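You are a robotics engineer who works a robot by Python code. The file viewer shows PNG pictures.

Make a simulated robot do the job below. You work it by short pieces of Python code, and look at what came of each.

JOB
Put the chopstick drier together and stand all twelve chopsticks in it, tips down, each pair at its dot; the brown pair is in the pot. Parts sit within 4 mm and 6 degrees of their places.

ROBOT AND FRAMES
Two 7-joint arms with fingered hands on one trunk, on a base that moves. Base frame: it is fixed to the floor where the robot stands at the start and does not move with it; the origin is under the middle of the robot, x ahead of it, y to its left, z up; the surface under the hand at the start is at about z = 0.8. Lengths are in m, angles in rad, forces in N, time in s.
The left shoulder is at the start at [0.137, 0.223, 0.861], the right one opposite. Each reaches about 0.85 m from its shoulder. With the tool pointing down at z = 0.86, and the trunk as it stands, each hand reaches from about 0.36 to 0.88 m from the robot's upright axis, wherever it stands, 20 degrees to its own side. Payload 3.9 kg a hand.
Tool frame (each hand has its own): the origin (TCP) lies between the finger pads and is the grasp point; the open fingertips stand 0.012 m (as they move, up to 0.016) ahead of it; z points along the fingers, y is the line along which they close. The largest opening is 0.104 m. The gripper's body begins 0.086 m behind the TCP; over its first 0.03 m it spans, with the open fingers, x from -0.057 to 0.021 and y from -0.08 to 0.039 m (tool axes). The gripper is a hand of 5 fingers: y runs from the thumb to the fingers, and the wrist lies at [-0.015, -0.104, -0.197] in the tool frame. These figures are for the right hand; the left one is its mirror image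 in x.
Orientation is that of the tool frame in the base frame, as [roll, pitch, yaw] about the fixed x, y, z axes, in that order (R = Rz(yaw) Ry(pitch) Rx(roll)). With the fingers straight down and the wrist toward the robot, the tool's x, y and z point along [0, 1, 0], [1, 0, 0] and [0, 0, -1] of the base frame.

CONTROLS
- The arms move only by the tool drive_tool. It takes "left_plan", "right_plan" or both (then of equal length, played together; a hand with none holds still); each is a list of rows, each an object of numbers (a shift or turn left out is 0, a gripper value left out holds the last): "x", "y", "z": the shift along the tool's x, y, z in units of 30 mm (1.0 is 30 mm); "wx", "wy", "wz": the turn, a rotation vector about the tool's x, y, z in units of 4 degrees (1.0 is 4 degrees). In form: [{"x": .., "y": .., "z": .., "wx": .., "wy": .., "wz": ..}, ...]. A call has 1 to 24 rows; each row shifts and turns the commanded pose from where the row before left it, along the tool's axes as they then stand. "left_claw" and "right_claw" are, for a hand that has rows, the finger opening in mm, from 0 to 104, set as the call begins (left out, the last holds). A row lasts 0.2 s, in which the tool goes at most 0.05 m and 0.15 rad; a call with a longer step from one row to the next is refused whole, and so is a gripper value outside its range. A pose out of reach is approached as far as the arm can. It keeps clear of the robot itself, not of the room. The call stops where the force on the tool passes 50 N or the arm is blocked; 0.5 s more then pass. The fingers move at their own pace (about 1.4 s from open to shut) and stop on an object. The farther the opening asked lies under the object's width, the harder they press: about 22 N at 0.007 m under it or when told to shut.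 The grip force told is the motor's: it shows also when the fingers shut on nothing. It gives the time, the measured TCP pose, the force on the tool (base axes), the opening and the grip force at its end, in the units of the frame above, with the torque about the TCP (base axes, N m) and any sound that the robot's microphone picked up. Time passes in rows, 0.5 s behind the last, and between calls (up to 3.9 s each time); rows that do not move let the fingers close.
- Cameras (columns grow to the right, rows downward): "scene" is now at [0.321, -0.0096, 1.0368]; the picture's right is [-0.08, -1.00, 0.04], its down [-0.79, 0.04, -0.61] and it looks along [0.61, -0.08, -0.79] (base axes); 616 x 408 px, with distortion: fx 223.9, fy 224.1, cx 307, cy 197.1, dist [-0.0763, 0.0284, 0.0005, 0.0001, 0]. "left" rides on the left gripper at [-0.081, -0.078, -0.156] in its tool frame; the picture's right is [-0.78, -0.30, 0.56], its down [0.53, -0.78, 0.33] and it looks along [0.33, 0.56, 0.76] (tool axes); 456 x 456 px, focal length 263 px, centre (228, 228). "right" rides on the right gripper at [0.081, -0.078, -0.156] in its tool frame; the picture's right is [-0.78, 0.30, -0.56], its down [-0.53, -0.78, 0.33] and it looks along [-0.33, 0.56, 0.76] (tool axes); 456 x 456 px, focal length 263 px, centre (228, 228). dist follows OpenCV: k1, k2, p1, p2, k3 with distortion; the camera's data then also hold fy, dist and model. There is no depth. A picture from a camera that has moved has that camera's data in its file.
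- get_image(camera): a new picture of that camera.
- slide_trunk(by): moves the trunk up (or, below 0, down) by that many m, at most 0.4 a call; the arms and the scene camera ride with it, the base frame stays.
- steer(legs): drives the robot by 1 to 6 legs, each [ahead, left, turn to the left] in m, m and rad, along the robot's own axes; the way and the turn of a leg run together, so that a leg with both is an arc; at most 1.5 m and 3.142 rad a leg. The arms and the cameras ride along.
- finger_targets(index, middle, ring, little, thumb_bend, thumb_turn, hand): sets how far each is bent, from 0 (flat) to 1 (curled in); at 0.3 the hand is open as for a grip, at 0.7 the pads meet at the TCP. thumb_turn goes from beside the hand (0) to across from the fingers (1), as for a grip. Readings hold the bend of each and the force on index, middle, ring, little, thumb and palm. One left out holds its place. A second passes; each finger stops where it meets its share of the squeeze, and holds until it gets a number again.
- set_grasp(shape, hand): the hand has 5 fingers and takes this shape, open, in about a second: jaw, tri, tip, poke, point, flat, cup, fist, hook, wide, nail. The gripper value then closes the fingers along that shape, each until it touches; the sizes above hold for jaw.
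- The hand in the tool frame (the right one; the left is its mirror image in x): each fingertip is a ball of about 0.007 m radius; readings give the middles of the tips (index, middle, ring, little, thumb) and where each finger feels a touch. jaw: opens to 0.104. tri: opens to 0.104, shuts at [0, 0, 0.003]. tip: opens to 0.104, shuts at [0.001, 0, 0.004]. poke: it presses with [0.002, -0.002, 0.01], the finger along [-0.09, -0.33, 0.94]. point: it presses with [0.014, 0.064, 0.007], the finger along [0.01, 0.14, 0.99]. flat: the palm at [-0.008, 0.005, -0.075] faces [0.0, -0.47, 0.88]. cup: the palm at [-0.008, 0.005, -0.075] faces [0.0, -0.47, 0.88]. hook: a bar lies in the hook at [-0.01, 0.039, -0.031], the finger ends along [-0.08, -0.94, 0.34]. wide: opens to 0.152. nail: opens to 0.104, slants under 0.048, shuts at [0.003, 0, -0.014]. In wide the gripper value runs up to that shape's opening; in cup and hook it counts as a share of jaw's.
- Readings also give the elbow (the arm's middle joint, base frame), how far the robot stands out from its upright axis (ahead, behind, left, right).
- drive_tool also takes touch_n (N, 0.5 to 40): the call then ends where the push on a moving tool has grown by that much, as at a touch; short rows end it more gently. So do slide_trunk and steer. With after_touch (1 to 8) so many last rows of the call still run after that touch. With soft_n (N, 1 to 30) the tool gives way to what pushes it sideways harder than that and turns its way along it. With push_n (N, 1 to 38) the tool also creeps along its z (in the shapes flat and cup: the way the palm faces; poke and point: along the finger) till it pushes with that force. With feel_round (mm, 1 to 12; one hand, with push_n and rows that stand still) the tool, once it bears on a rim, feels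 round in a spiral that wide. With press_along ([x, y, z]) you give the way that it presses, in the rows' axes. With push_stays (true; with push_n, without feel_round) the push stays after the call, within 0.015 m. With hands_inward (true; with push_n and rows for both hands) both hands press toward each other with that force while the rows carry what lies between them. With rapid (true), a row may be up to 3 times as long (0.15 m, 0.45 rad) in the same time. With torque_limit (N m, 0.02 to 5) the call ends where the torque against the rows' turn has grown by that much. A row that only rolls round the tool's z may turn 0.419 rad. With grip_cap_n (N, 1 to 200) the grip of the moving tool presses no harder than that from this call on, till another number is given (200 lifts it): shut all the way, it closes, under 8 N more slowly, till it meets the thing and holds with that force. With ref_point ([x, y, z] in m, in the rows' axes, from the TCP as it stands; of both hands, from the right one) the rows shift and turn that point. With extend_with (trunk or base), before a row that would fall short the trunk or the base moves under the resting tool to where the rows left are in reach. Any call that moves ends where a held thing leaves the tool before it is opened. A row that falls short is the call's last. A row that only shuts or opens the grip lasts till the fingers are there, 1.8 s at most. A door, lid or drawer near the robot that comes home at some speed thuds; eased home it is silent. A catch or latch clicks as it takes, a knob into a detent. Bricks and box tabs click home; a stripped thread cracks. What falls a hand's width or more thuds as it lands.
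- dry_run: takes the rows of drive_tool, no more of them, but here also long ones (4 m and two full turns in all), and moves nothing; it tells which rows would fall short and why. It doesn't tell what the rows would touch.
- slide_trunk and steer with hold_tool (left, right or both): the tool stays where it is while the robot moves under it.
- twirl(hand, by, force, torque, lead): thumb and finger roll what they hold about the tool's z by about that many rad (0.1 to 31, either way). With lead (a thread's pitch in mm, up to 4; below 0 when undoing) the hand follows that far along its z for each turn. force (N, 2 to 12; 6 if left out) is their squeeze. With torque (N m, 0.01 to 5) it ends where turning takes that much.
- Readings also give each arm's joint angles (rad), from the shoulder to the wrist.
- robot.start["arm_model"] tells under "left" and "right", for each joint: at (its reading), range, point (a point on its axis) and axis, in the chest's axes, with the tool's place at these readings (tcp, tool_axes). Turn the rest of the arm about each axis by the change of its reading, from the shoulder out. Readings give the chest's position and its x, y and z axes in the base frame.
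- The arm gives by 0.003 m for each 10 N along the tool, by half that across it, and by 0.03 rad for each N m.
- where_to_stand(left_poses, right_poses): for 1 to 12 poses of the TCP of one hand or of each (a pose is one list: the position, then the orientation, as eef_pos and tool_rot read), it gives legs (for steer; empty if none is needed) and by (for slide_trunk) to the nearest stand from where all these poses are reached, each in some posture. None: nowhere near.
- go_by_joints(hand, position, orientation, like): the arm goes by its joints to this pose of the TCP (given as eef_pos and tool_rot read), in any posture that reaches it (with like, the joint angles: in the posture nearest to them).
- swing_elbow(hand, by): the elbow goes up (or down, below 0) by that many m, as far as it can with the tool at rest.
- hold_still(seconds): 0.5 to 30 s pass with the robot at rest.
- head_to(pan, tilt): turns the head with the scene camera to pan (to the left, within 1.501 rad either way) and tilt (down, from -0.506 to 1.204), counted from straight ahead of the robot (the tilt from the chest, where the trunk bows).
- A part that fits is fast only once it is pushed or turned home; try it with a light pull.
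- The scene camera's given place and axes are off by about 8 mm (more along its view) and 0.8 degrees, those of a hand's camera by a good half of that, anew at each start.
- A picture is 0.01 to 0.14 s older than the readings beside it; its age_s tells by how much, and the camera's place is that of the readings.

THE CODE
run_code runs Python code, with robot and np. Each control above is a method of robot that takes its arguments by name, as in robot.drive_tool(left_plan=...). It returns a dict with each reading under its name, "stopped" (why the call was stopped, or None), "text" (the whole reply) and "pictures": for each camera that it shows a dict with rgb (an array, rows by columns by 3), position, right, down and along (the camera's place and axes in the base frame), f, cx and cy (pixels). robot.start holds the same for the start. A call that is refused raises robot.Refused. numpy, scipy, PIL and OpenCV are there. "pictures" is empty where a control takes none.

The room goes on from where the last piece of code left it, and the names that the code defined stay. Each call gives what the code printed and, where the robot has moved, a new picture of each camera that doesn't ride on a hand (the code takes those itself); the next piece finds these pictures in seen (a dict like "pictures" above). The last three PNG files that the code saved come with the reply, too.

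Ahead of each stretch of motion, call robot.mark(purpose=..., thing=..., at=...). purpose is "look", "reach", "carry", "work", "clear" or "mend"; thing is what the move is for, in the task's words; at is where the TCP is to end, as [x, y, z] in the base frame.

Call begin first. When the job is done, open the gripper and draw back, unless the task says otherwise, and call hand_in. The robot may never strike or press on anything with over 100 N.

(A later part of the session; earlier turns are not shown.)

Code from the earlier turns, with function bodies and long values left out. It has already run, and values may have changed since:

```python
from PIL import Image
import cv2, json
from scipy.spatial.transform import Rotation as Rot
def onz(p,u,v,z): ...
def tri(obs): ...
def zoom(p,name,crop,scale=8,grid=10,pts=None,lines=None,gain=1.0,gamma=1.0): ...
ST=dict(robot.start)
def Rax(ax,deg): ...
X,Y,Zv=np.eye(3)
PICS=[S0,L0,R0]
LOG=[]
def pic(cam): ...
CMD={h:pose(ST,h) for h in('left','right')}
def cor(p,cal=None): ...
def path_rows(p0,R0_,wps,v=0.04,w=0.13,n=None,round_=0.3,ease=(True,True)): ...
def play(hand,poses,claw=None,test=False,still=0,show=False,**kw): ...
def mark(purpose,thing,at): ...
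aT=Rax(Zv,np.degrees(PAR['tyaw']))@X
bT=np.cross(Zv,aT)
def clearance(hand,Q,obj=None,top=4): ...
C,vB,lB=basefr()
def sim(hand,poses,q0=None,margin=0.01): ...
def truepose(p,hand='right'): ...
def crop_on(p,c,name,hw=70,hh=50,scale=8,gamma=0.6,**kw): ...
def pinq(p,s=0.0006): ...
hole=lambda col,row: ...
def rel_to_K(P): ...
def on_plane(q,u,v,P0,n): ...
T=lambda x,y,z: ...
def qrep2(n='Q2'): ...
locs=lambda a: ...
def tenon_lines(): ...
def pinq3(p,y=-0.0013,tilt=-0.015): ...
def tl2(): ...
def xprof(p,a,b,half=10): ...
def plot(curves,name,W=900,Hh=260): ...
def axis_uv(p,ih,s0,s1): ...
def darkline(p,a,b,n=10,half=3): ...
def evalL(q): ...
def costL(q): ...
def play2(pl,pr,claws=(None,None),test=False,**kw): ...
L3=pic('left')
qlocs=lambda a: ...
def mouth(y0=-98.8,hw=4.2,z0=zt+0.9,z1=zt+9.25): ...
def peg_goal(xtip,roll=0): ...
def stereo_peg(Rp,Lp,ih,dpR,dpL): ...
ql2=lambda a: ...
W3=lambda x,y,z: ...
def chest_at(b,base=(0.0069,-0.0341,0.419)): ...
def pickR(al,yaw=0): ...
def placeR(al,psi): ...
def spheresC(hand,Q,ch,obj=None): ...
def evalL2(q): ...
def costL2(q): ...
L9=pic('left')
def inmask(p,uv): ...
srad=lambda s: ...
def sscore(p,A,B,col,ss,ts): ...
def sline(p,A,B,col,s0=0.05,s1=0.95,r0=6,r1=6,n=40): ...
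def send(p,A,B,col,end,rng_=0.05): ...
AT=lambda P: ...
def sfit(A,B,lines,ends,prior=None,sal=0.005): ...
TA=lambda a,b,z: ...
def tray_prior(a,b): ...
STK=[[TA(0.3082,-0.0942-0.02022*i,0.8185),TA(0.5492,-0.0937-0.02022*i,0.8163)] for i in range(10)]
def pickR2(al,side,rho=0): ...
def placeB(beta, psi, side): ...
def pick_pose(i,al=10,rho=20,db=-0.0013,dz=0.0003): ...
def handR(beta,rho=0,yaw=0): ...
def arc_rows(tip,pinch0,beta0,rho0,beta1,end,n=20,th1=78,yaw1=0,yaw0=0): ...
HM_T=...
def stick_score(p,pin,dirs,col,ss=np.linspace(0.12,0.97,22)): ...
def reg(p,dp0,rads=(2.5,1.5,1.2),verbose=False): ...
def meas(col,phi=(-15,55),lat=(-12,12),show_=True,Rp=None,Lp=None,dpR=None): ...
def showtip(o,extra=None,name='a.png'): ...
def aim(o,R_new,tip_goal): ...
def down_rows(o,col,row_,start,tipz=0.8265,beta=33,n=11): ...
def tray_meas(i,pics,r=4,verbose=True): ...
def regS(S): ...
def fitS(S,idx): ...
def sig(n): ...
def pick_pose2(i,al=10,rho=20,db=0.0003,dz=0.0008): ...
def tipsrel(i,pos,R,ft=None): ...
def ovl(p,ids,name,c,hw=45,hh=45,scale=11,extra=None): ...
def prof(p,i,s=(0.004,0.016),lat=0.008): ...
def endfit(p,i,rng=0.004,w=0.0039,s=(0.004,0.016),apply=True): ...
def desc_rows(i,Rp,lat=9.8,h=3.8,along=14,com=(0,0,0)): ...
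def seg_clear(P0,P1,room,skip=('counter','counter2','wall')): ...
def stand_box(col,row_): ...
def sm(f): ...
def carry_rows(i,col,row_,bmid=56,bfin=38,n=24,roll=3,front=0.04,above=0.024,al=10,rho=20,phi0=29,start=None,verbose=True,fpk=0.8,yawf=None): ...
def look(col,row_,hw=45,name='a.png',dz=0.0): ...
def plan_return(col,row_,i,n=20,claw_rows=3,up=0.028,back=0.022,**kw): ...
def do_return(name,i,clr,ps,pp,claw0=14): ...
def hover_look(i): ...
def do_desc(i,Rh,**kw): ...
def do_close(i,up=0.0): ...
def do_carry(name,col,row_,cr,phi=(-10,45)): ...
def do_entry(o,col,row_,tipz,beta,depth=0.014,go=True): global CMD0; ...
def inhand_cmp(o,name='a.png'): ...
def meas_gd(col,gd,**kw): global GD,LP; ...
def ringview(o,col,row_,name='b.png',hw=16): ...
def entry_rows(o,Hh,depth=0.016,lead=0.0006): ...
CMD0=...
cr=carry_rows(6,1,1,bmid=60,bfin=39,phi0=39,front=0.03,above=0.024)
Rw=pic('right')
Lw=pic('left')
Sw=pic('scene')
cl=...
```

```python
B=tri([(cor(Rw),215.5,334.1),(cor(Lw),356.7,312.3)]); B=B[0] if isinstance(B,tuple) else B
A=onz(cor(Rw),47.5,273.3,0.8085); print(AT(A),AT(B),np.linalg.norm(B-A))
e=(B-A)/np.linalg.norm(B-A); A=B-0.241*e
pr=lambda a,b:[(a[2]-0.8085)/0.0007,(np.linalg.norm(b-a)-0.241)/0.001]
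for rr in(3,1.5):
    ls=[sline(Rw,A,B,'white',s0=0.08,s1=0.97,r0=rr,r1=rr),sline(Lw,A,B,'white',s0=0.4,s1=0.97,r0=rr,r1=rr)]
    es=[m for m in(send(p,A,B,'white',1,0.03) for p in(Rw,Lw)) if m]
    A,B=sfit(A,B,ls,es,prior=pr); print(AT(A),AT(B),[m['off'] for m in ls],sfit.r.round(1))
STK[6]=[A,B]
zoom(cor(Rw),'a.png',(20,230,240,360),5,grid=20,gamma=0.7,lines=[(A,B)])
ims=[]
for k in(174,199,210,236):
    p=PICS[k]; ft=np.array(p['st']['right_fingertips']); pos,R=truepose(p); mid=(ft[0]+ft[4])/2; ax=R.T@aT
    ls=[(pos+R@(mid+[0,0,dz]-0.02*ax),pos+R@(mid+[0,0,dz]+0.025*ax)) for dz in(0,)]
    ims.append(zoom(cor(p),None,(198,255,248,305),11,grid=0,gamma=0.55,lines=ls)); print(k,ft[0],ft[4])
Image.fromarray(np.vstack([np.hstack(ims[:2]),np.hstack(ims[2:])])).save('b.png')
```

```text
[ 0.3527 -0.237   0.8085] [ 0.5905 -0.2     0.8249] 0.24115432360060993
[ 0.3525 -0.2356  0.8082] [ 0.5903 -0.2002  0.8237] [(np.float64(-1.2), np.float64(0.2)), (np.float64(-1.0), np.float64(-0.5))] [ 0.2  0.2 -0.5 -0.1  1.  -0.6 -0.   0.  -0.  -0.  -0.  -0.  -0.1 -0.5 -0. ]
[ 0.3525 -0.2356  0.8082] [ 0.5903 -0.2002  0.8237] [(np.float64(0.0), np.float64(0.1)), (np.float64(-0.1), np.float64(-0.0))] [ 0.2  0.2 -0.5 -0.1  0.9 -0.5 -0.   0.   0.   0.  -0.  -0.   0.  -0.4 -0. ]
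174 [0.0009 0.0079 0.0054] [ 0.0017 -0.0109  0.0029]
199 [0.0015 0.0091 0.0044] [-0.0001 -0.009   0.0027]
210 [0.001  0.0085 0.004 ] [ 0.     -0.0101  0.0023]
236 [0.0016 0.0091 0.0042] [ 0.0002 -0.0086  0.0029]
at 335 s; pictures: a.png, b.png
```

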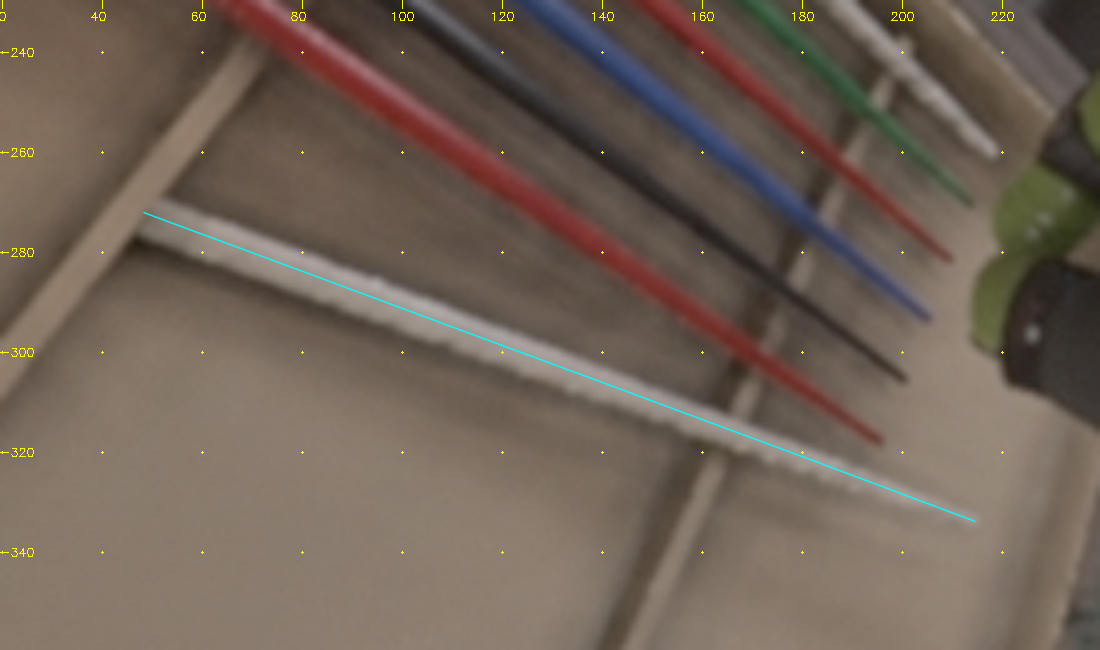

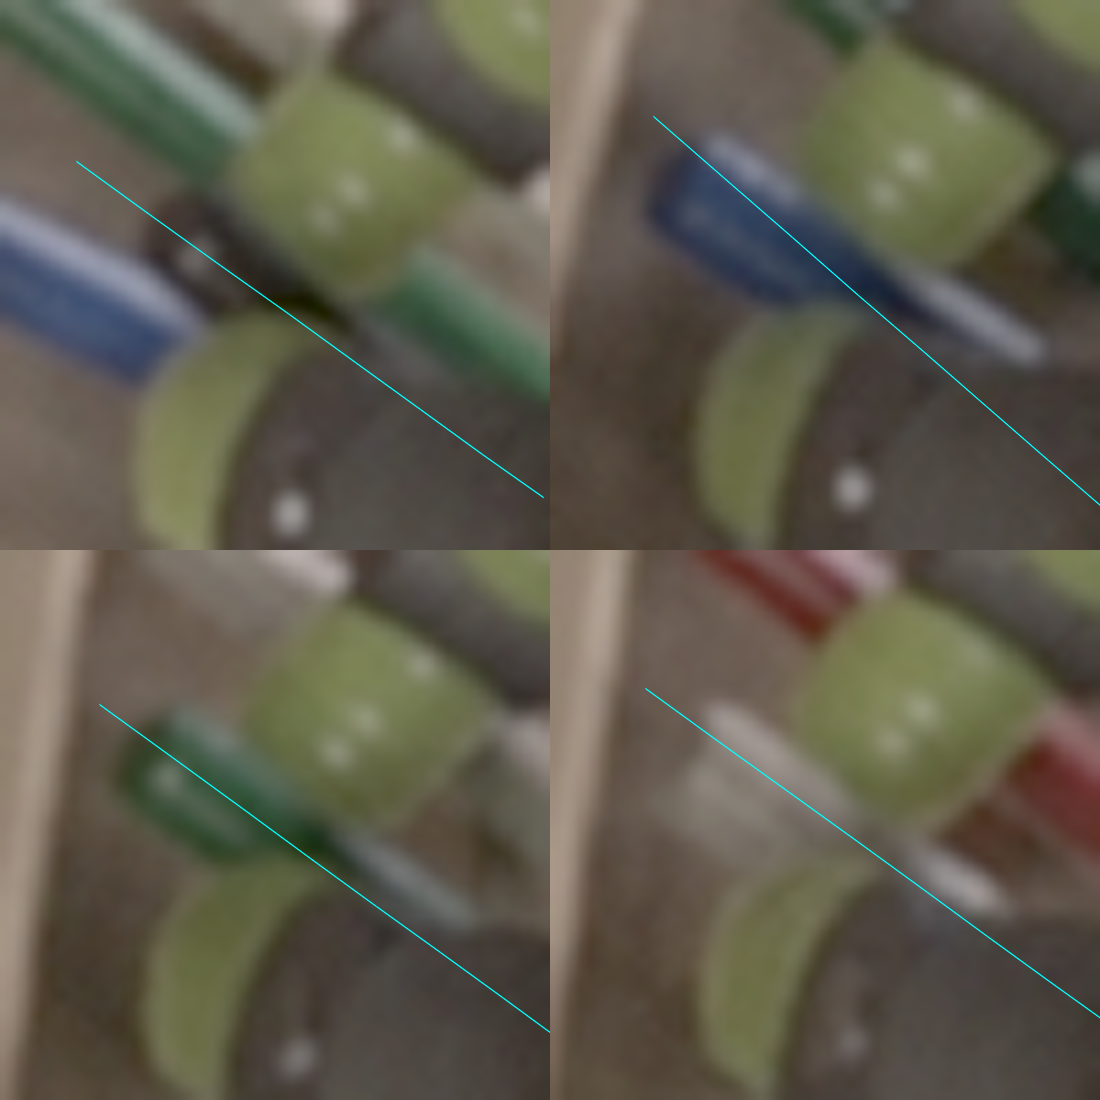

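```python
def pick_pose3(i,s=0.014,al=10,rho=20,db=0.0,dz=0.0):
    A,B=STK[i]; e=(B-A)/np.linalg.norm(B-A); yaw=np.degrees(np.arctan2(e@bT,e@aT))
    R=handR(al,rho,yaw); lft=Rax(Zv,yaw)@bT
    return A+s*e+db*lft+dz*Zv-R@np.array([0.0008,0,0.0035]),R
pp,Rp_=pick_pose3(6,0.1,al=8,rho=7,dz=0.0007); hov=(pp+0.022*Zv,Rp_)
ps=path_rows(*CMD['right'],[hov],v=0.03,w=0.1)
Q,e_=sim('right',ps); print(len(ps),e_.max(),Q[-1].round(2),Q[:,5].max(),clearance('right',Q))
t=play('right',ps,test=True)
if 'every row' in t:
    mark('mend','white chopstick',pp); d=play('right',ps,claw=11)
    Rh=pic('right'); pos,R=truepose(Rh); print(tipsrel(6,pos,R).tolist(),ST['right_fingertips'][0],ST['right_fingertips'][4])
    for i,s_ in((6,(0.06,0.085)),(5,(0.11,0.135)),(4,(0.11,0.135))): endfit(Rh,i,rng=0.003,w=0.0036,s=s_,apply=False)
    crop_on(Rh,STK[6][0]+0.6*(pp-STK[6][0]),'a.png',hw=100,hh=70,scale=5,lines=[tuple(STK[i]) for i in range(3,7)])
```

```text
8 6.491452101851461e-16 [ 0.08  0.81 -0.16  1.62  1.54 -1.27 -1.45] -1.1932673090821457 [(-0.0, 'counter', 'hand0', 7), (0.134, 'cooker', 'fore0.50', 7), (0.151, 'counter2', 'hand3', 7), (0.154, 'rimR', 'hand8', 7)]
8 rows: every row is in reach
t 337.6 stopped None pos [ 0.4794 -0.1548  0.841 ] err [ 0.0009 -0.0003  0.0001] rot err [-0.    -0.003 -0.004] F [-0.2, 0.1, 0.9] T [0.01, 0.0, 0.01] open 0.0096 grip 0.0
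   q [0.063, 0.815, -0.147, 1.635, 1.541, -1.262, -1.447] elbow [0.2367, -0.4312, 1.0381] ff [0.0, 0.0, 0.0, 0.1, 0.1, 0.0]
   >> right joints allow a turn about the tool's z of: [2.269, -2.269]
[[101.0, 12.1, 23.5], [101.0, -12.2, 21.5]] [0.0009, 0.0118, 0.0043] [0.0005, -0.0126, 0.0034]
6 white perp 0.5 half width 4.0 -> left 0.6 mm score 4.9
5 red perp 1.3 half width 3.2 -> left 1.7 mm score 3.2
4 black perp 0.7 half width 3.2 -> left 1.0 mm score 3.8
at 338 s; pictures: scene, a.png
```

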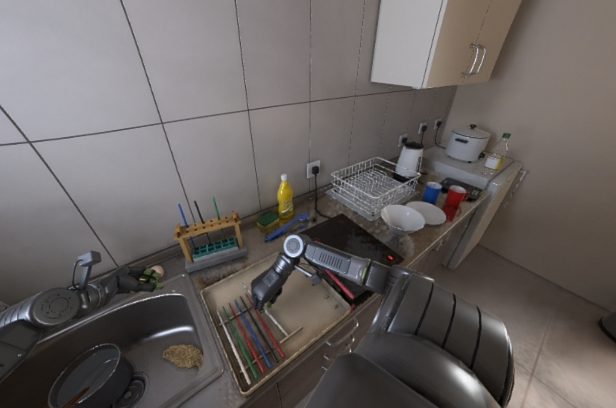

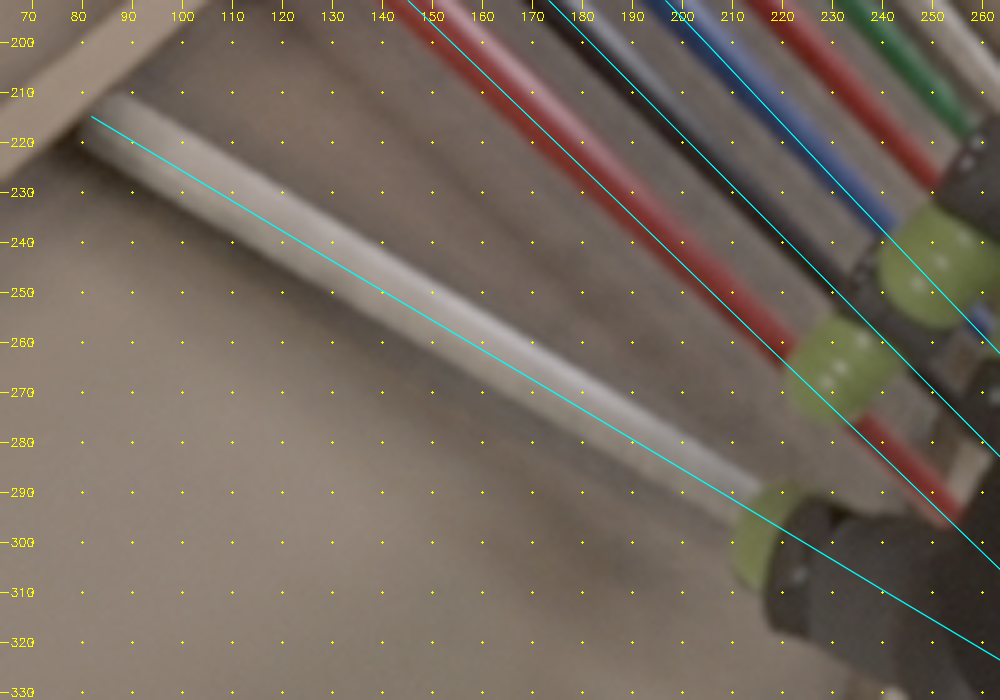

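```python
ds=desc_rows(6,Rh,lat=11.3,h=1.9,along=100,com=(0,-0.4,-0.4)); d=play('right',ds,touch_n=2.5); print(d.get('right_touch'))
d=play('right',[],claw=0,still=5,grip_cap_n=4); print(d.get('right_touch'),ST['right_fingertips'][0],ST['right_fingertips'][4])
Rp=pic('right'); pos,R=truepose(Rp); print(tipsrel(6,pos,R).tolist())
crop_on(Rp,STK[6][0]+0.6*(pp-STK[6][0]),'a.png',hw=100,hh=70,scale=5,lines=[tuple(STK[i]) for i in range(3,7)])
Lp=pic('left'); Lp['dp']=L9['dp'].copy(); zoom(cor(Lp),'b.png',(280,296,456,456),5,grid=20,gamma=0.9,lines=[tuple(STK[i]) for i in range(7)])
```

```text
shift [ -1.   -0.4 -21.2] thumb then [100.  -13.   -0.1]
t 339.0 stopped None pos [ 0.4805 -0.1547  0.8181] err [ 0.0015  0.0001 -0.0015] rot err [-0.002 -0.004 -0.004] F [1.1, 0.0, 0.1] T [-0.02, -0.01, 0.05] open 0.0096 grip 0.0
   q [0.066, 0.787, -0.166, 1.576, 1.529, -1.244, -1.499] elbow [0.2346, -0.4219, 1.0319] ff [0.0, 0.1, 0.0, 0.0, 0.0, 0.0]
   >> right joints allow a turn about the tool's z of: [2.094, -2.269]
None
t 340.6 stopped None pos [ 0.4805 -0.1546  0.8183] err [ 0.0015  0.0002 -0.0013] rot err [-0.002 -0.004 -0.004] F [-0.3, -0.2, -0.9] T [0.01, 0.01, 0.01] open 0.0029 grip 4.0
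   q [0.066, 0.787, -0.166, 1.576, 1.529, -1.244, -1.499] elbow [0.2346, -0.4219, 1.0319] ff [4.1, 0.1, 0.0, 0.1, 4.0, 0.0]
   >> right joints allow a turn about the tool's z of: [2.094, -2.269]
[[0.0012, 0.0025, 0.0046], None, None, None, [0.0003, -0.0041, 0.0026]] [0.0001, 0.0081, 0.0045] [-0.0008, -0.0105, 0.0031]
[[101.7, 6.7, 2.5], [102.3, -12.0, 1.8]]
at 341 s; pictures: scene, a.png, b.png
```

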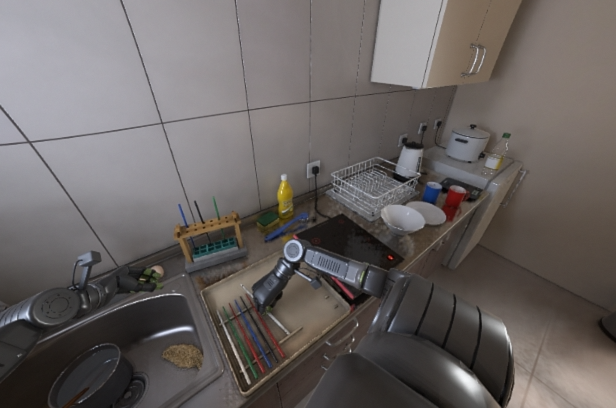

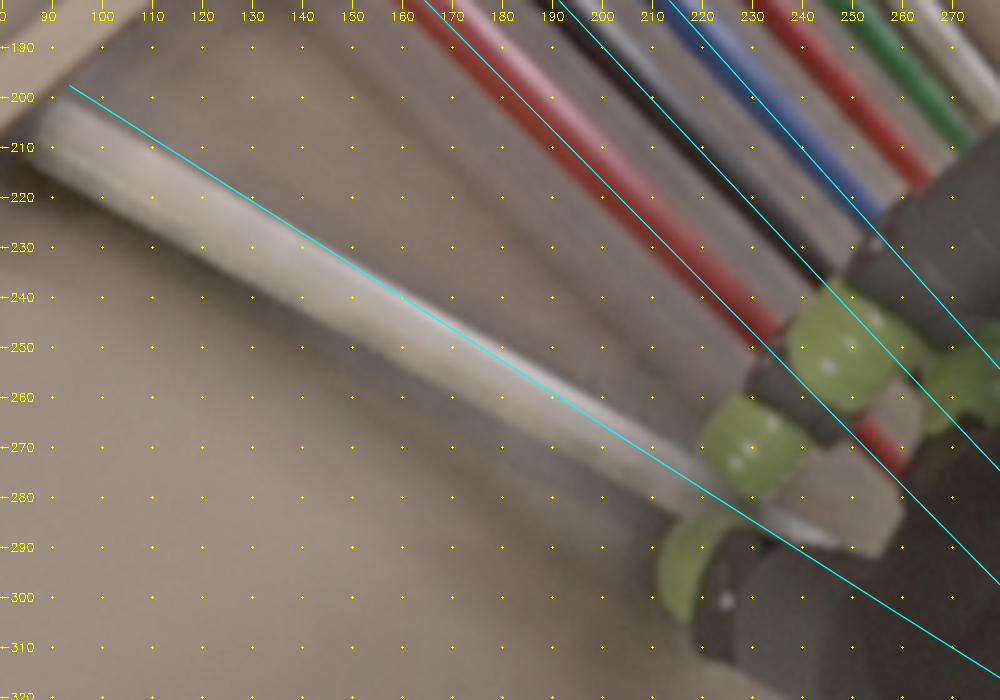

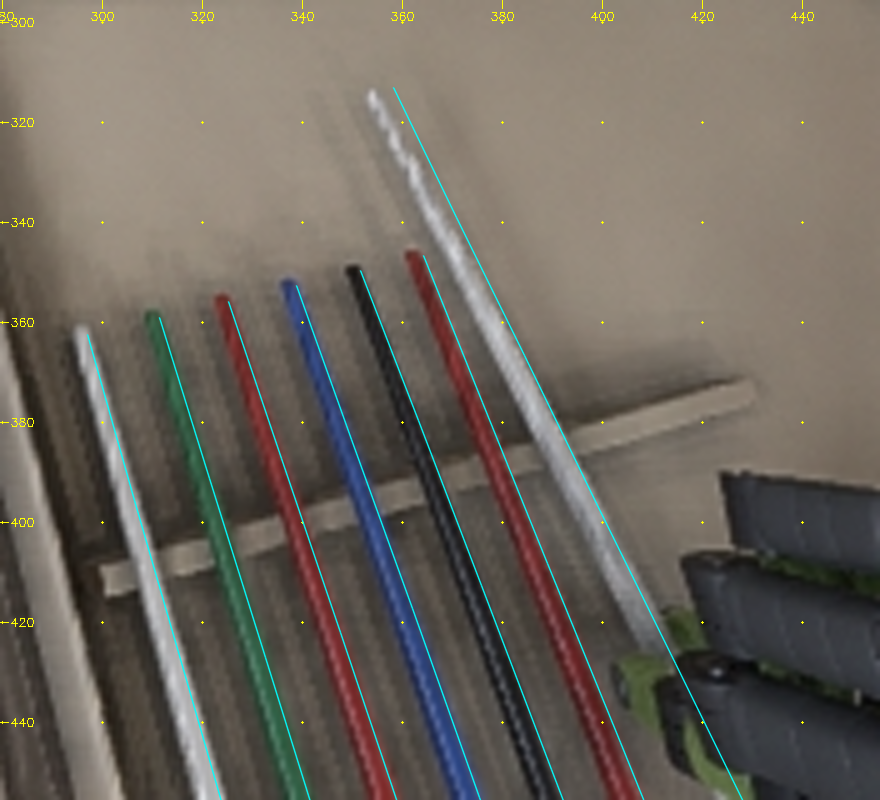

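```python
A0=STK[6][0]-0.0062*bT; B0=STK[6][1]+0.003*bT
A1=TA(0.311,-0.238,0.8188); B1=TA(0.552,-0.236,0.8166)
e0=(B0-A0)/np.linalg.norm(B0-A0); e1=(B1-A1)/np.linalg.norm(B1-A1); rv=np.cross(e0,e1); rv*=np.arcsin(np.linalg.norm(rv))/np.linalg.norm(rv)
pc,Rc=CMD['right']; m0=A0+0.102*e0; m1=A1+0.102*e1; rows=[]
for f,g,hh in((0,0.05,0.003),(0,0.3,0.01),(0.1,0.65,0.016),(0.4,0.95,0.017),(0.75,1,0.013),(0.97,1,0.006),(1,1,0.002),(1,1,0.0)):
    dR=Rot.from_rotvec(g*rv).as_matrix(); m=m0+f*(m1-m0)+hh*Zv; rows.append((m+dR@(pc-m0),dR@Rc)); print(AT(m+dR@(A0-m0)),AT(m+dR@(B0-m0)))
mark('mend','white chopstick',rows[-1][0]); d=play('right',rows); print(d.get('right_touch'))
STK[6]=[A1,B1]
Rp=pic('right'); crop_on(Rp,A1+0.05*e1,'a.png',hw=100,hh=70,scale=5,lines=[tuple(STK[i]) for i in range(3,7)])
Lp=pic('left'); Lp['masks']=[L3['masks'][0]]; reg(Lp,L9['dp'],(1.5,1.2)); zoom(cor(Lp),'b.png',(280,296,456,456),5,grid=20,gamma=0.9,lines=[tuple(STK[i]) for i in range(7)]);
```

```text
[ 0.3523 -0.2409  0.8116] [ 0.5906 -0.1985  0.8262]
[ 0.3515 -0.2365  0.8204] [ 0.5917 -0.2046  0.8306]
[ 0.3468 -0.2316  0.8293] [ 0.5887 -0.2146  0.8333]
[ 0.3347 -0.2304  0.8335] [ 0.5772 -0.2263  0.8322]
[ 0.3209 -0.2345  0.831 ] [ 0.5633 -0.2325  0.8288]
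[ 0.3122 -0.2376  0.8247] [ 0.5546 -0.2356  0.8225]
[ 0.311  -0.238   0.8208] [ 0.5535 -0.236   0.8186]
[ 0.311  -0.238   0.8188] [ 0.5535 -0.236   0.8166]
t 342.6 stopped None pos [ 0.4419 -0.1735  0.8224] err [-0.0006  0.0008 -0.0004] rot err [-0.002  0.001 -0.   ] F [-0.2, 0.4, -0.3] T [-0.01, 0.0, 0.05] open 0.0029 grip 4.0
   q [-0.148, 0.833, -0.052, 1.742, 1.518, -1.138, -1.292] elbow [0.1959, -0.4534, 1.0438] ff [4.0, 0.0, 0.0, 0.0, 4.0, 0.1]
   >> right joints allow a turn about the tool's z of: [1.92, -2.618]
[[0.0007, 0.0035, 0.0033], None, None, None, [0.0, -0.0038, 0.0034]]
at 343 s; pictures: scene, a.png, b.png
```

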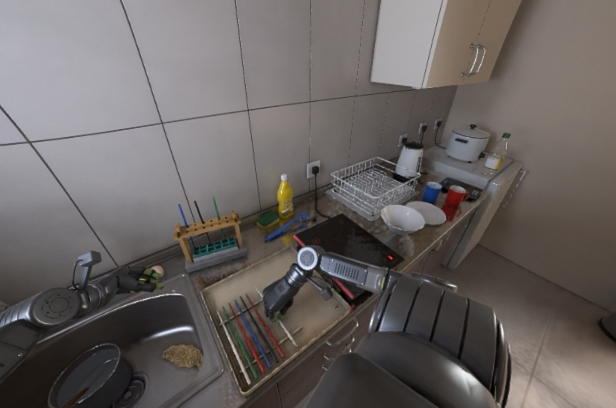

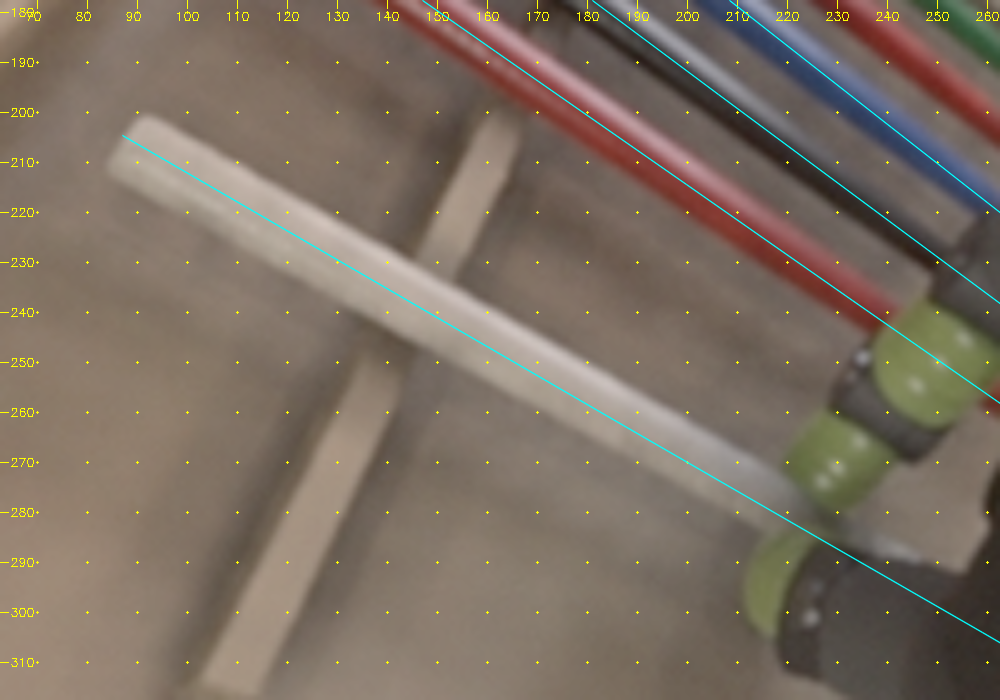

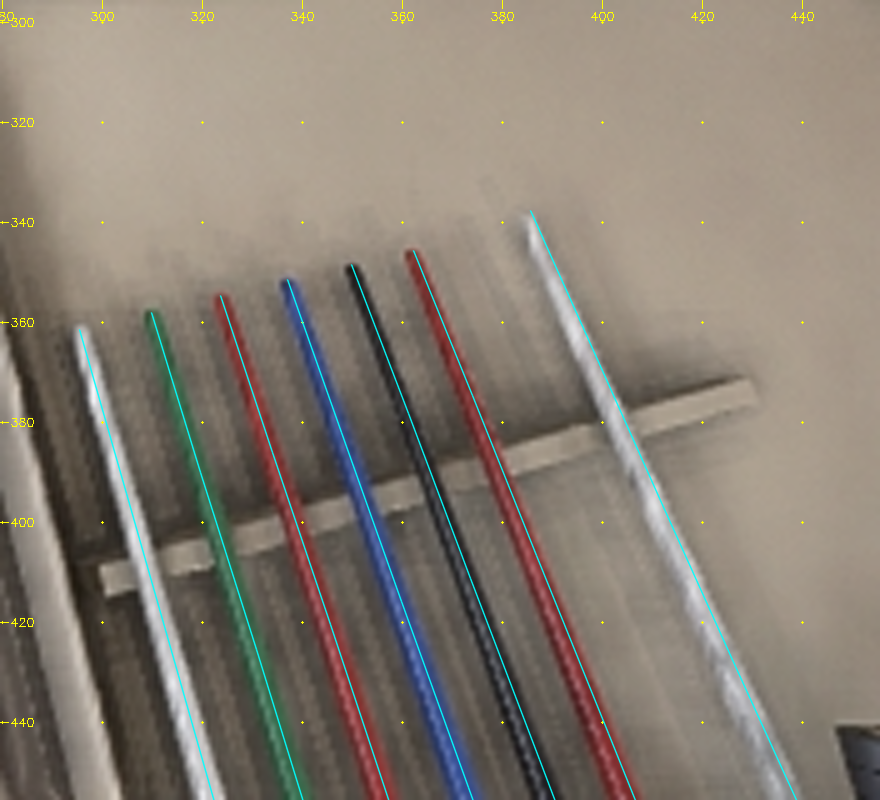

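```python
STK[6]=[TA(0.3105,-0.2385,0.8185),TA(0.5515,-0.2345,0.8163)]
pp,Rp_=pick_pose3(6,0.016,al=10,rho=7,dz=-0.0005); pc,Rc=CMD['right']; rv=Rot.from_matrix(Rp_@Rc.T).as_rotvec()
rows=[(pc,Rc)]*3+[(pc+f*(pp-pc)+hh*Zv,Rot.from_rotvec(f*rv).as_matrix()@Rc) for f,hh in((0.05,0.004),(0.2,0.011),(0.45,0.017),(0.72,0.018),(0.93,0.016),(1,0.009),(1,0.003),(1,0))]
mark('mend','white chopstick',pp); d=play('right',rows,claw=11); print(d.get('right_touch'))
Rp=pic('right'); pos,R=truepose(Rp); print(tipsrel(6,pos,R).tolist(),ST['right_fingertips'][0],ST['right_fingertips'][4])
for i in(4,5,6): endfit(Rp,i,rng=0.003,s=(0.003,0.008),apply=False)
ovl(Rp,[4,5,6],'a.png',STK[6][0]+0.012*aT+0.012*bT,hw=50,hh=45,scale=9)
```

```text
t 345.8 stopped None pos [ 0.3572 -0.1904  0.8234] err [-0.0002 -0.0009  0.002 ] rot err [-0.003 -0.    -0.001] F [-1.0, 0.0, -0.1] T [0.01, -0.02, -0.04] open 0.0099 grip 0.0
   q [-0.56, 0.806, 0.136, 2.03, 1.45, -0.986, -1.377] elbow [0.1125, -0.4913, 1.0619] ff [0.0, 0.0, 0.0, 0.1, 0.1, 0.0]
   >> right joints allow a turn about the tool's z of: [1.396, -3.84]
None
[[13.6, 11.5, 1.7], [15.5, -13.7, 0.4]] [0.0018, 0.0124, 0.0043] [-0.0003, -0.0128, 0.003]
4 black perp -1.0 half width 3.7 -> left -1.6 mm score 5.1
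5 red perp -0.8 half width 3.8 -> left -1.2 mm score 4.7
6 white perp -0.7 half width 4.0 -> left -0.9 mm score 4.3
at 346 s; pictures: scene, a.png
```

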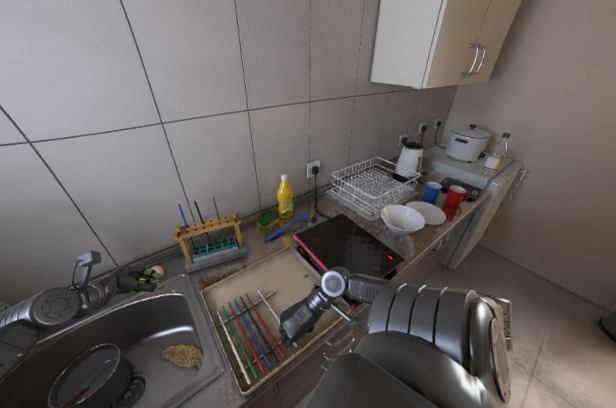

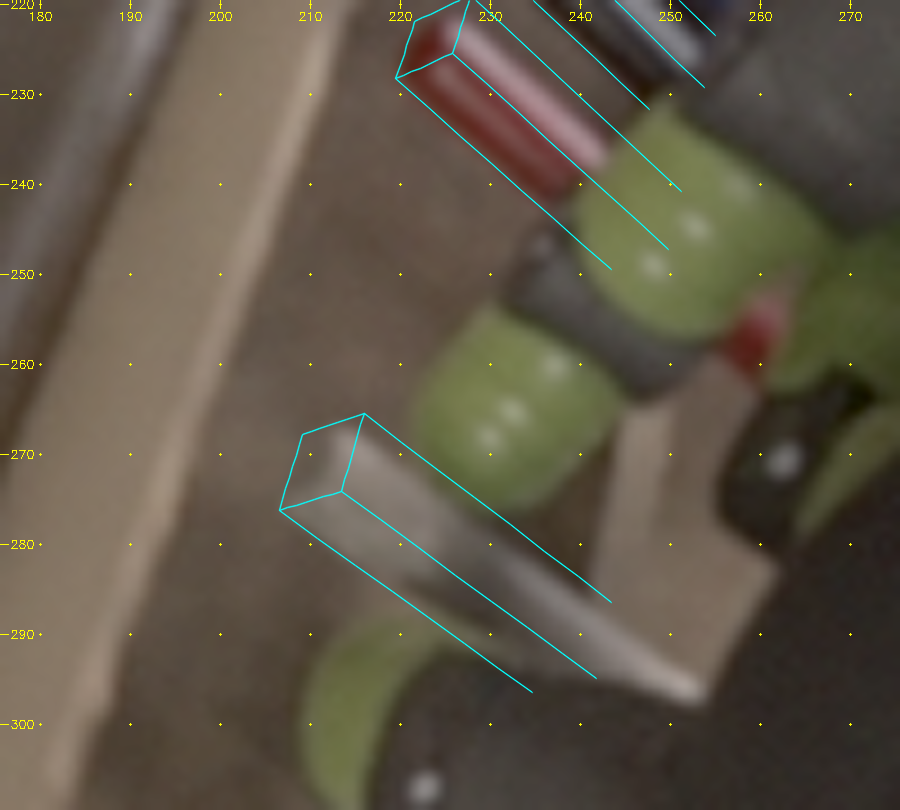

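```python
pc,Rc=CMD['right']; g=pc-0.0017*Zv+0.0015*aT
d=play('right',[(g,Rc)],claw=0,still=5,grip_cap_n=3)
def pinchview(i,name='a.png'):
    p=pic('right'); ft=np.array(p['st']['right_fingertips']); pos,R=truepose(p); mid=(ft[0]+ft[4])/2; e=STK[i][1]-STK[i][0]; e/=np.linalg.norm(e); c=pos+R@mid
    zoom(cor(p),name,(192,240,256,304),11,grid=0,gamma=0.55,lines=[(c-0.02*e,c+0.025*e)]); print(ft[0],ft[4],tipsrel(i,pos,R).tolist(),LOG[-1].get('right_touch'))
pinchview(6)
cr=carry_rows(6,1,1,bmid=60,bfin=39,phi0=39,front=0.03,above=0.024,rho=7)
```

```text
t 347.1 stopped None pos [ 0.3613 -0.1888  0.8207] err [0.0024 0.0005 0.001 ] rot err [-0.003 -0.    -0.003] F [0.6, -0.2, 0.9] T [-0.02, -0.02, 0.03] open 0.0011 grip 2.7
   q [-0.548, 0.806, 0.127, 2.018, 1.45, -0.988, -1.379] elbow [0.1144, -0.4877, 1.0631] ff [3.0, 0.1, 0.0, 0.0, 3.0, 0.1]
   >> right joints allow a turn about the tool's z of: [1.396, -3.84]
[0.0005 0.0082 0.0038] [-0.0002 -0.0093  0.0028] [[17.8, 9.5, -0.1], [18.3, -8.0, -1.1]] [[0.0007, 0.0032, 0.0033], None, None, None, [0.0006, -0.004, 0.004]]
phimax 22 end phi 1 tip K [-81.9  43.4  19.1] min clear (0.0558850296598045, 'plate')
phimax 29 end phi 8 tip K [-54.2  43.2  21.2] min clear (0.030745259556357186, 'plate')
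phimax 42 end phi 21 tip K [-4.4 42.4 33.9] min clear (0.022692489898707674, 's0b')
err 0.0000 margin 0.19 dq 0.18 dw 0.109 dp 0.033 q end [ 1.21  0.55 -0.49  1.33  0.94 -1.33 -0.92] j6 max -0.99 beta [10, 10, 10, 10, 10, 11, 13, 16, 21, 26, 32, 38, 44, 49, 54, 57, 59, 60, 56, 50, 44, 40, 39, 39]
at 347 s; pictures: scene, a.png
```

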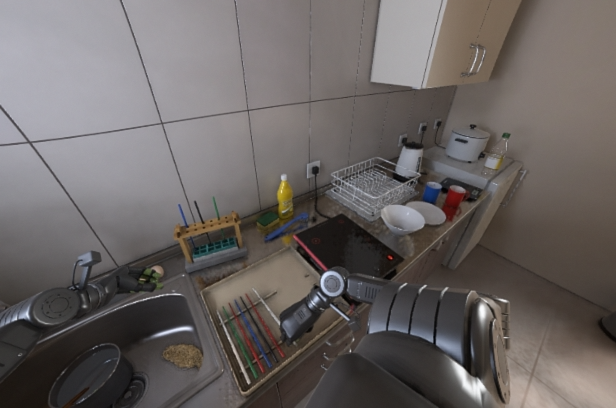

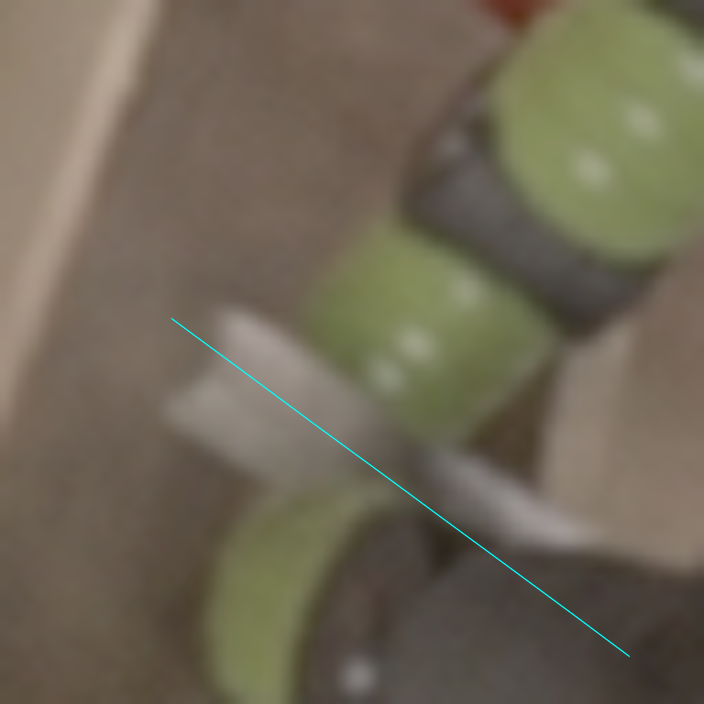

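```python
def do_carry(name,col,row_,cr,phi=(-10,45),gd=0.014,cap=1.4):
    mark('carry',name+' chopstick',hole(col,row_)+[0,0,0.1])
    d=play('right',cr,grip_cap_n=cap)
    print(ST['right_fingertips'][0],ST['right_fingertips'][4],d.get('right_touch'))
    if d['stopped']: return None
    o=meas_gd(name,gd,phi=phi); print('hole K',rel_to_K(hole(col,row_))[:2])
    Image.fromarray(np.hstack([o['Rp']['rgb'],o['Lp']['rgb']])).save('b.png')
    return o
o=do_carry('white',1,1,cr,gd=0.017)
```

```text
t 353.0 stopped None pos [ 0.7251 -0.0075  1.2095] err [0.0001 0.0013 0.0007] rot err [-0.003 -0.002 -0.002] F [0.1, 0.9, -0.6] T [0.02, 0.0, 0.0] open 0.0031 grip 0.7
   q [1.199, 0.548, -0.466, 1.365, 0.927, -1.358, -0.911] elbow [0.4251, -0.267, 1.1761] ff [1.1, 0.1, 0.1, 0.0, 1.2, 0.0]
   >> right joints allow a turn about the tool's z of: [3.665, -1.396]
[0.0011, 0.0073, 0.0042] [0.0005, -0.0098, 0.0029] [[0.0008, 0.0035, 0.0041], None, None, None, [0.0013, -0.0044, 0.0025]]
tip K [-82.3  44.5  15.1] phi 1.5 lat -1.2 gd 13.8 ih tip [141.1 -15.1 181.8] scores 183.0 152.0 ends [('r', 5.3), ('l', 2.9)] res 1.9 dpR [-0.3 -0.3 -0.3 -0.9 -2.2 -1.3]
hole K [13.9 42.2]
at 353 s; pictures: scene, a.png, b.png
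```

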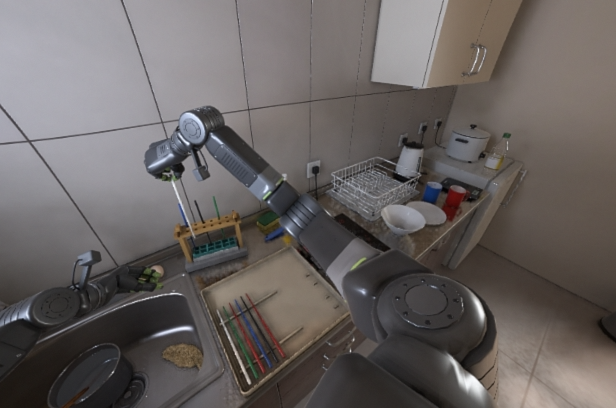

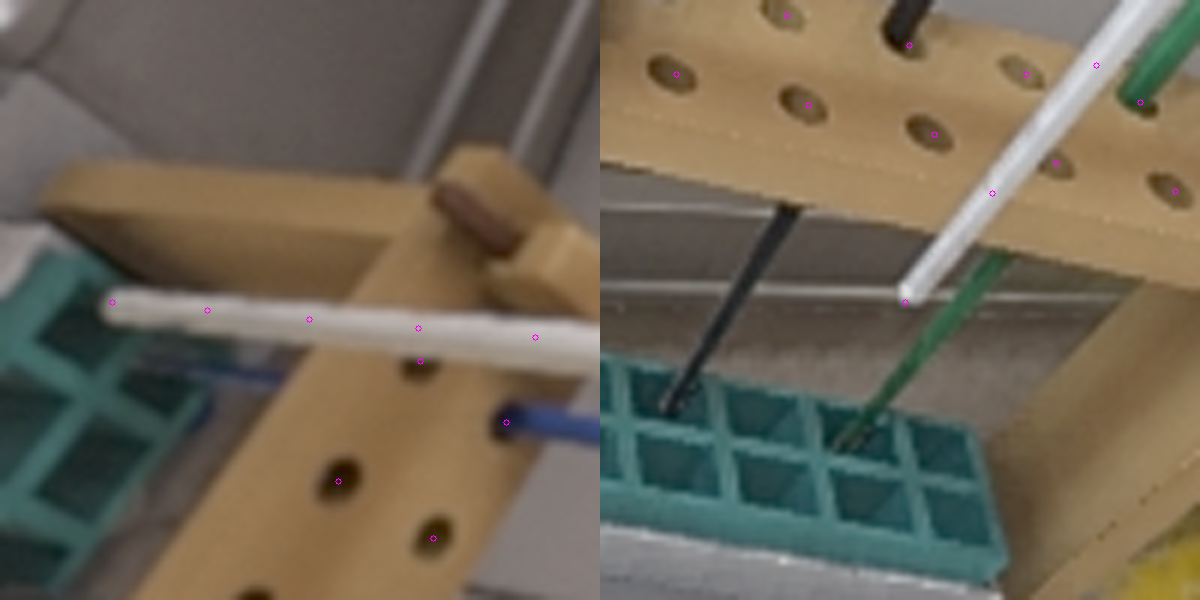

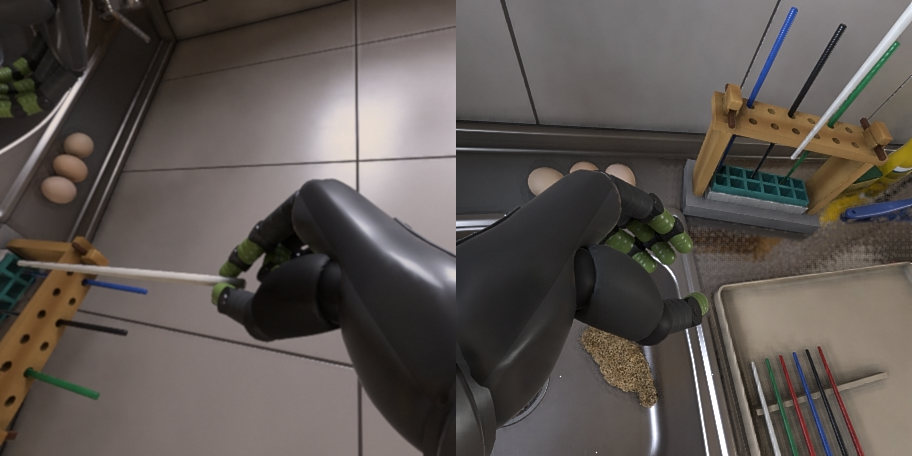

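```python
def do_above(o,name,col,row_,h=0.007,cap=2.5,dbeta=0.0):
    H=hole(col,row_); pc,Rc=CMD['right']; R1=Rax(lB,-dbeta)@Rc; e=Rax(lB,-dbeta)@o['e']
    g=H+e/(-e[2])*(-h-0.003)*[1,1,0]+h*Zv; D=g-o['B']; n=int(np.clip(3+np.linalg.norm(D)/0.022,4,8)); rows=[]
    for k in range(1,n+1):
        f=sm(k/n); fz=sm(k/n)**2 if D[2]<0 else f
        rows.append(aim(o,Rax(lB,-dbeta*f)@Rc,o['B']+D*[f,f,fz]))
    Q,e_=sim('right',rows); assert e_.max()<1e-3,e_
    d=play('right',rows,grip_cap_n=cap)
    ph=np.degrees(np.arctan2(e@vB,-e[2]))
    o2=meas_gd(name,o['gd'],phi=(ph-6,ph+6),lat=(-6,4)); print('hole K',rel_to_K(H)[:2]); ringview(o2,col,row_); return o2
o=do_above(o,'white',1,1)
```

```text
t 354.7 stopped None pos [ 0.8222 -0.0191  1.2006] err [ 0.0017 -0.0007 -0.0005] rot err [-0.004  0.     0.   ] F [-0.1, 0.0, -0.6] T [-0.02, 0.0, -0.01] open 0.0013 grip 2.6
   q [1.421, 0.415, -0.476, 0.726, 0.97, -1.178, -1.293] elbow [0.4346, -0.217, 1.2364] ff [1.9, 0.0, 0.0, 0.1, 2.0, 0.0]
   >> right joints allow a turn about the tool's z of: [2.618, -0.175]
tip K [13.  46.5  6.6] phi 1.5 lat 0.1 gd 15.5 ih tip [140.7 -10.3 179.8] scores 165.0 106.0 ends [('l', -2.2)] res 3.1 dpR [ 0.7  0.7  0.6  1.3 -1.2 -0. ]
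hole K [13.9 42.2]
at 355 s; pictures: scene, a.png, b.png
```

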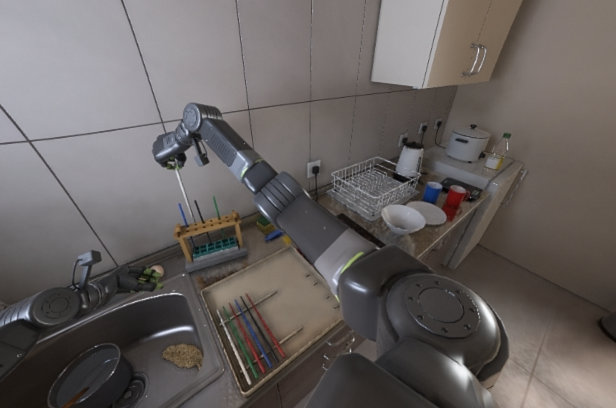

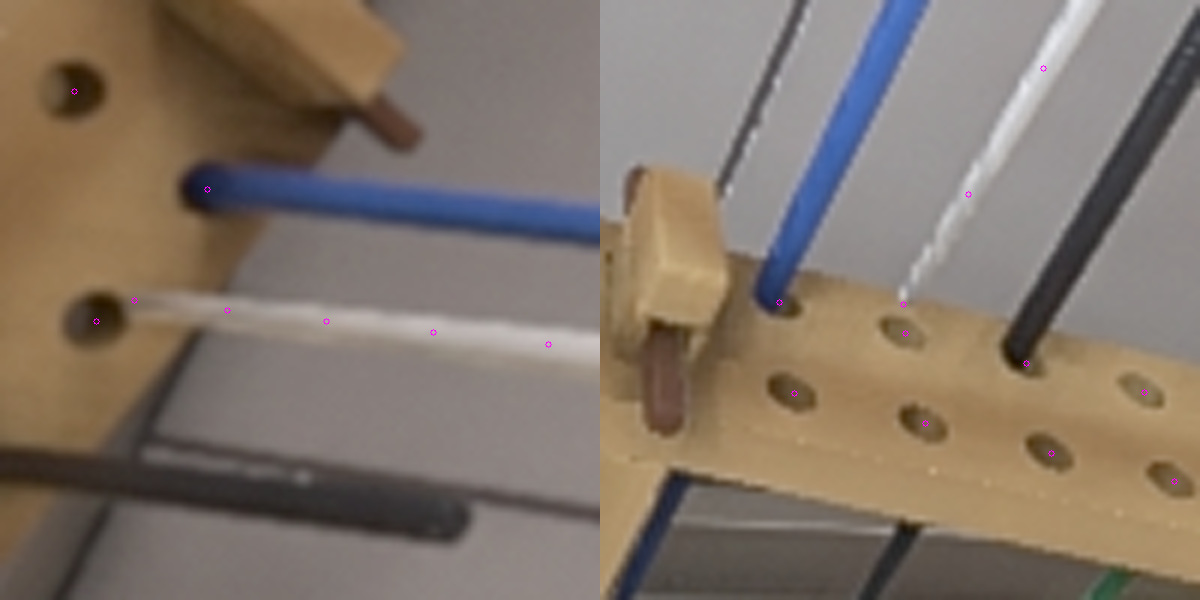

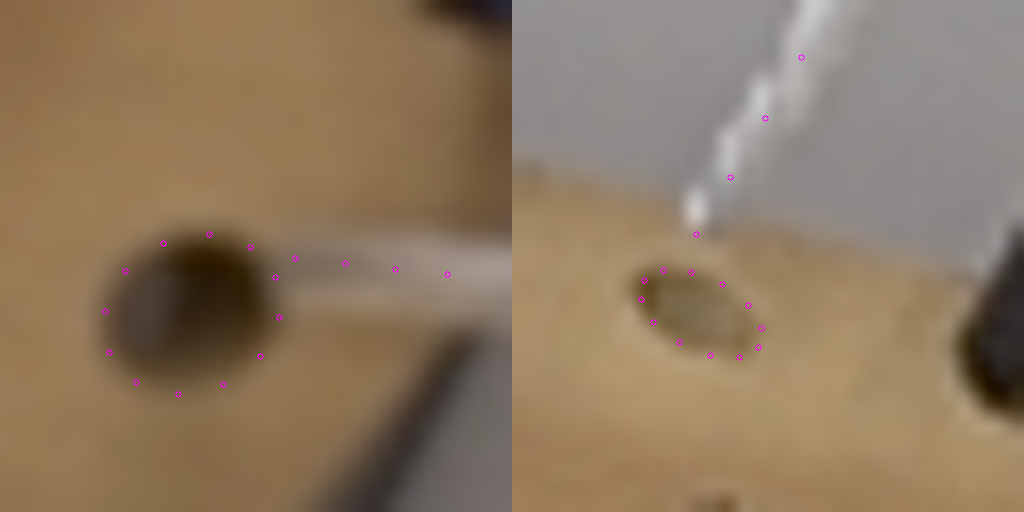

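```python
def do_entry(o,col,row_,tipz,beta,depth=0.013,corr=(0,0),lead=0.0003):
    global CMD0
    o=dict(o); o['B']=o['B']+corr[0]*1e-3*vB+corr[1]*1e-3*lB
    CMD0=CMD['right']; er_=entry_rows(o,hole(col,row_),depth=depth,lead=lead); dn=down_rows(o,col,row_,er_[-1],tipz=tipz,beta=beta,n=9)
    Q,e_=sim('right',er_+dn); print('err',e_.max().round(4),'q end',Q[-1].round(2),'end',dn[-1][0].round(4),clearance('right',Q[-1:],None,3))
    t=play('right',er_+dn,test=True)
    if 'every row is in reach' in t:
        d=play('right',er_); look(col,row_,name='b.png'); inhand_cmp(o)
    return dn
def inhand_cmp(o,name='a.png'):
    Rp=pic('right'); a=np.vstack([o['Rp']['rgb'][245:315,10:270],Rp['rgb'][245:315,10:270]])
    Image.fromarray(cv2.resize(((a/255.)**0.7*255).astype(np.uint8),None,fx=4,fy=4,interpolation=cv2.INTER_CUBIC)).save(name)
dn=do_entry(o,1,1,0.847,39,corr=(-0.3,-1.0))
```

```text
err 0.0 q end [ 1.23  0.4  -0.44  0.65  1.02 -0.97 -1.45] end [ 0.8329 -0.0231  1.0755] [(0.005, 's2b', 'hand0', 0), (0.008, 's0b', 'hand0', 0), (0.039, 's4b', 'hand2', 0)]
14 rows: every row is in reach
t 356.1 stopped None pos [ 0.8237 -0.0205  1.181 ] err [ 0.0016  0.0012 -0.0006] rot err [-0.005 -0.001 -0.002] F [0.3, -0.3, 0.0] T [-0.03, -0.01, 0.01] open 0.0013 grip 2.2
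   q [1.379, 0.422, -0.469, 0.742, 0.974, -1.15, -1.306] elbow [0.4377, -0.2198, 1.2217] ff [1.9, 0.1, 0.0, 0.0, 1.9, 0.1]
   >> right joints allow a turn about the tool's z of: [2.618, -0.175]
at 356 s; pictures: scene, b.png, a.png
```

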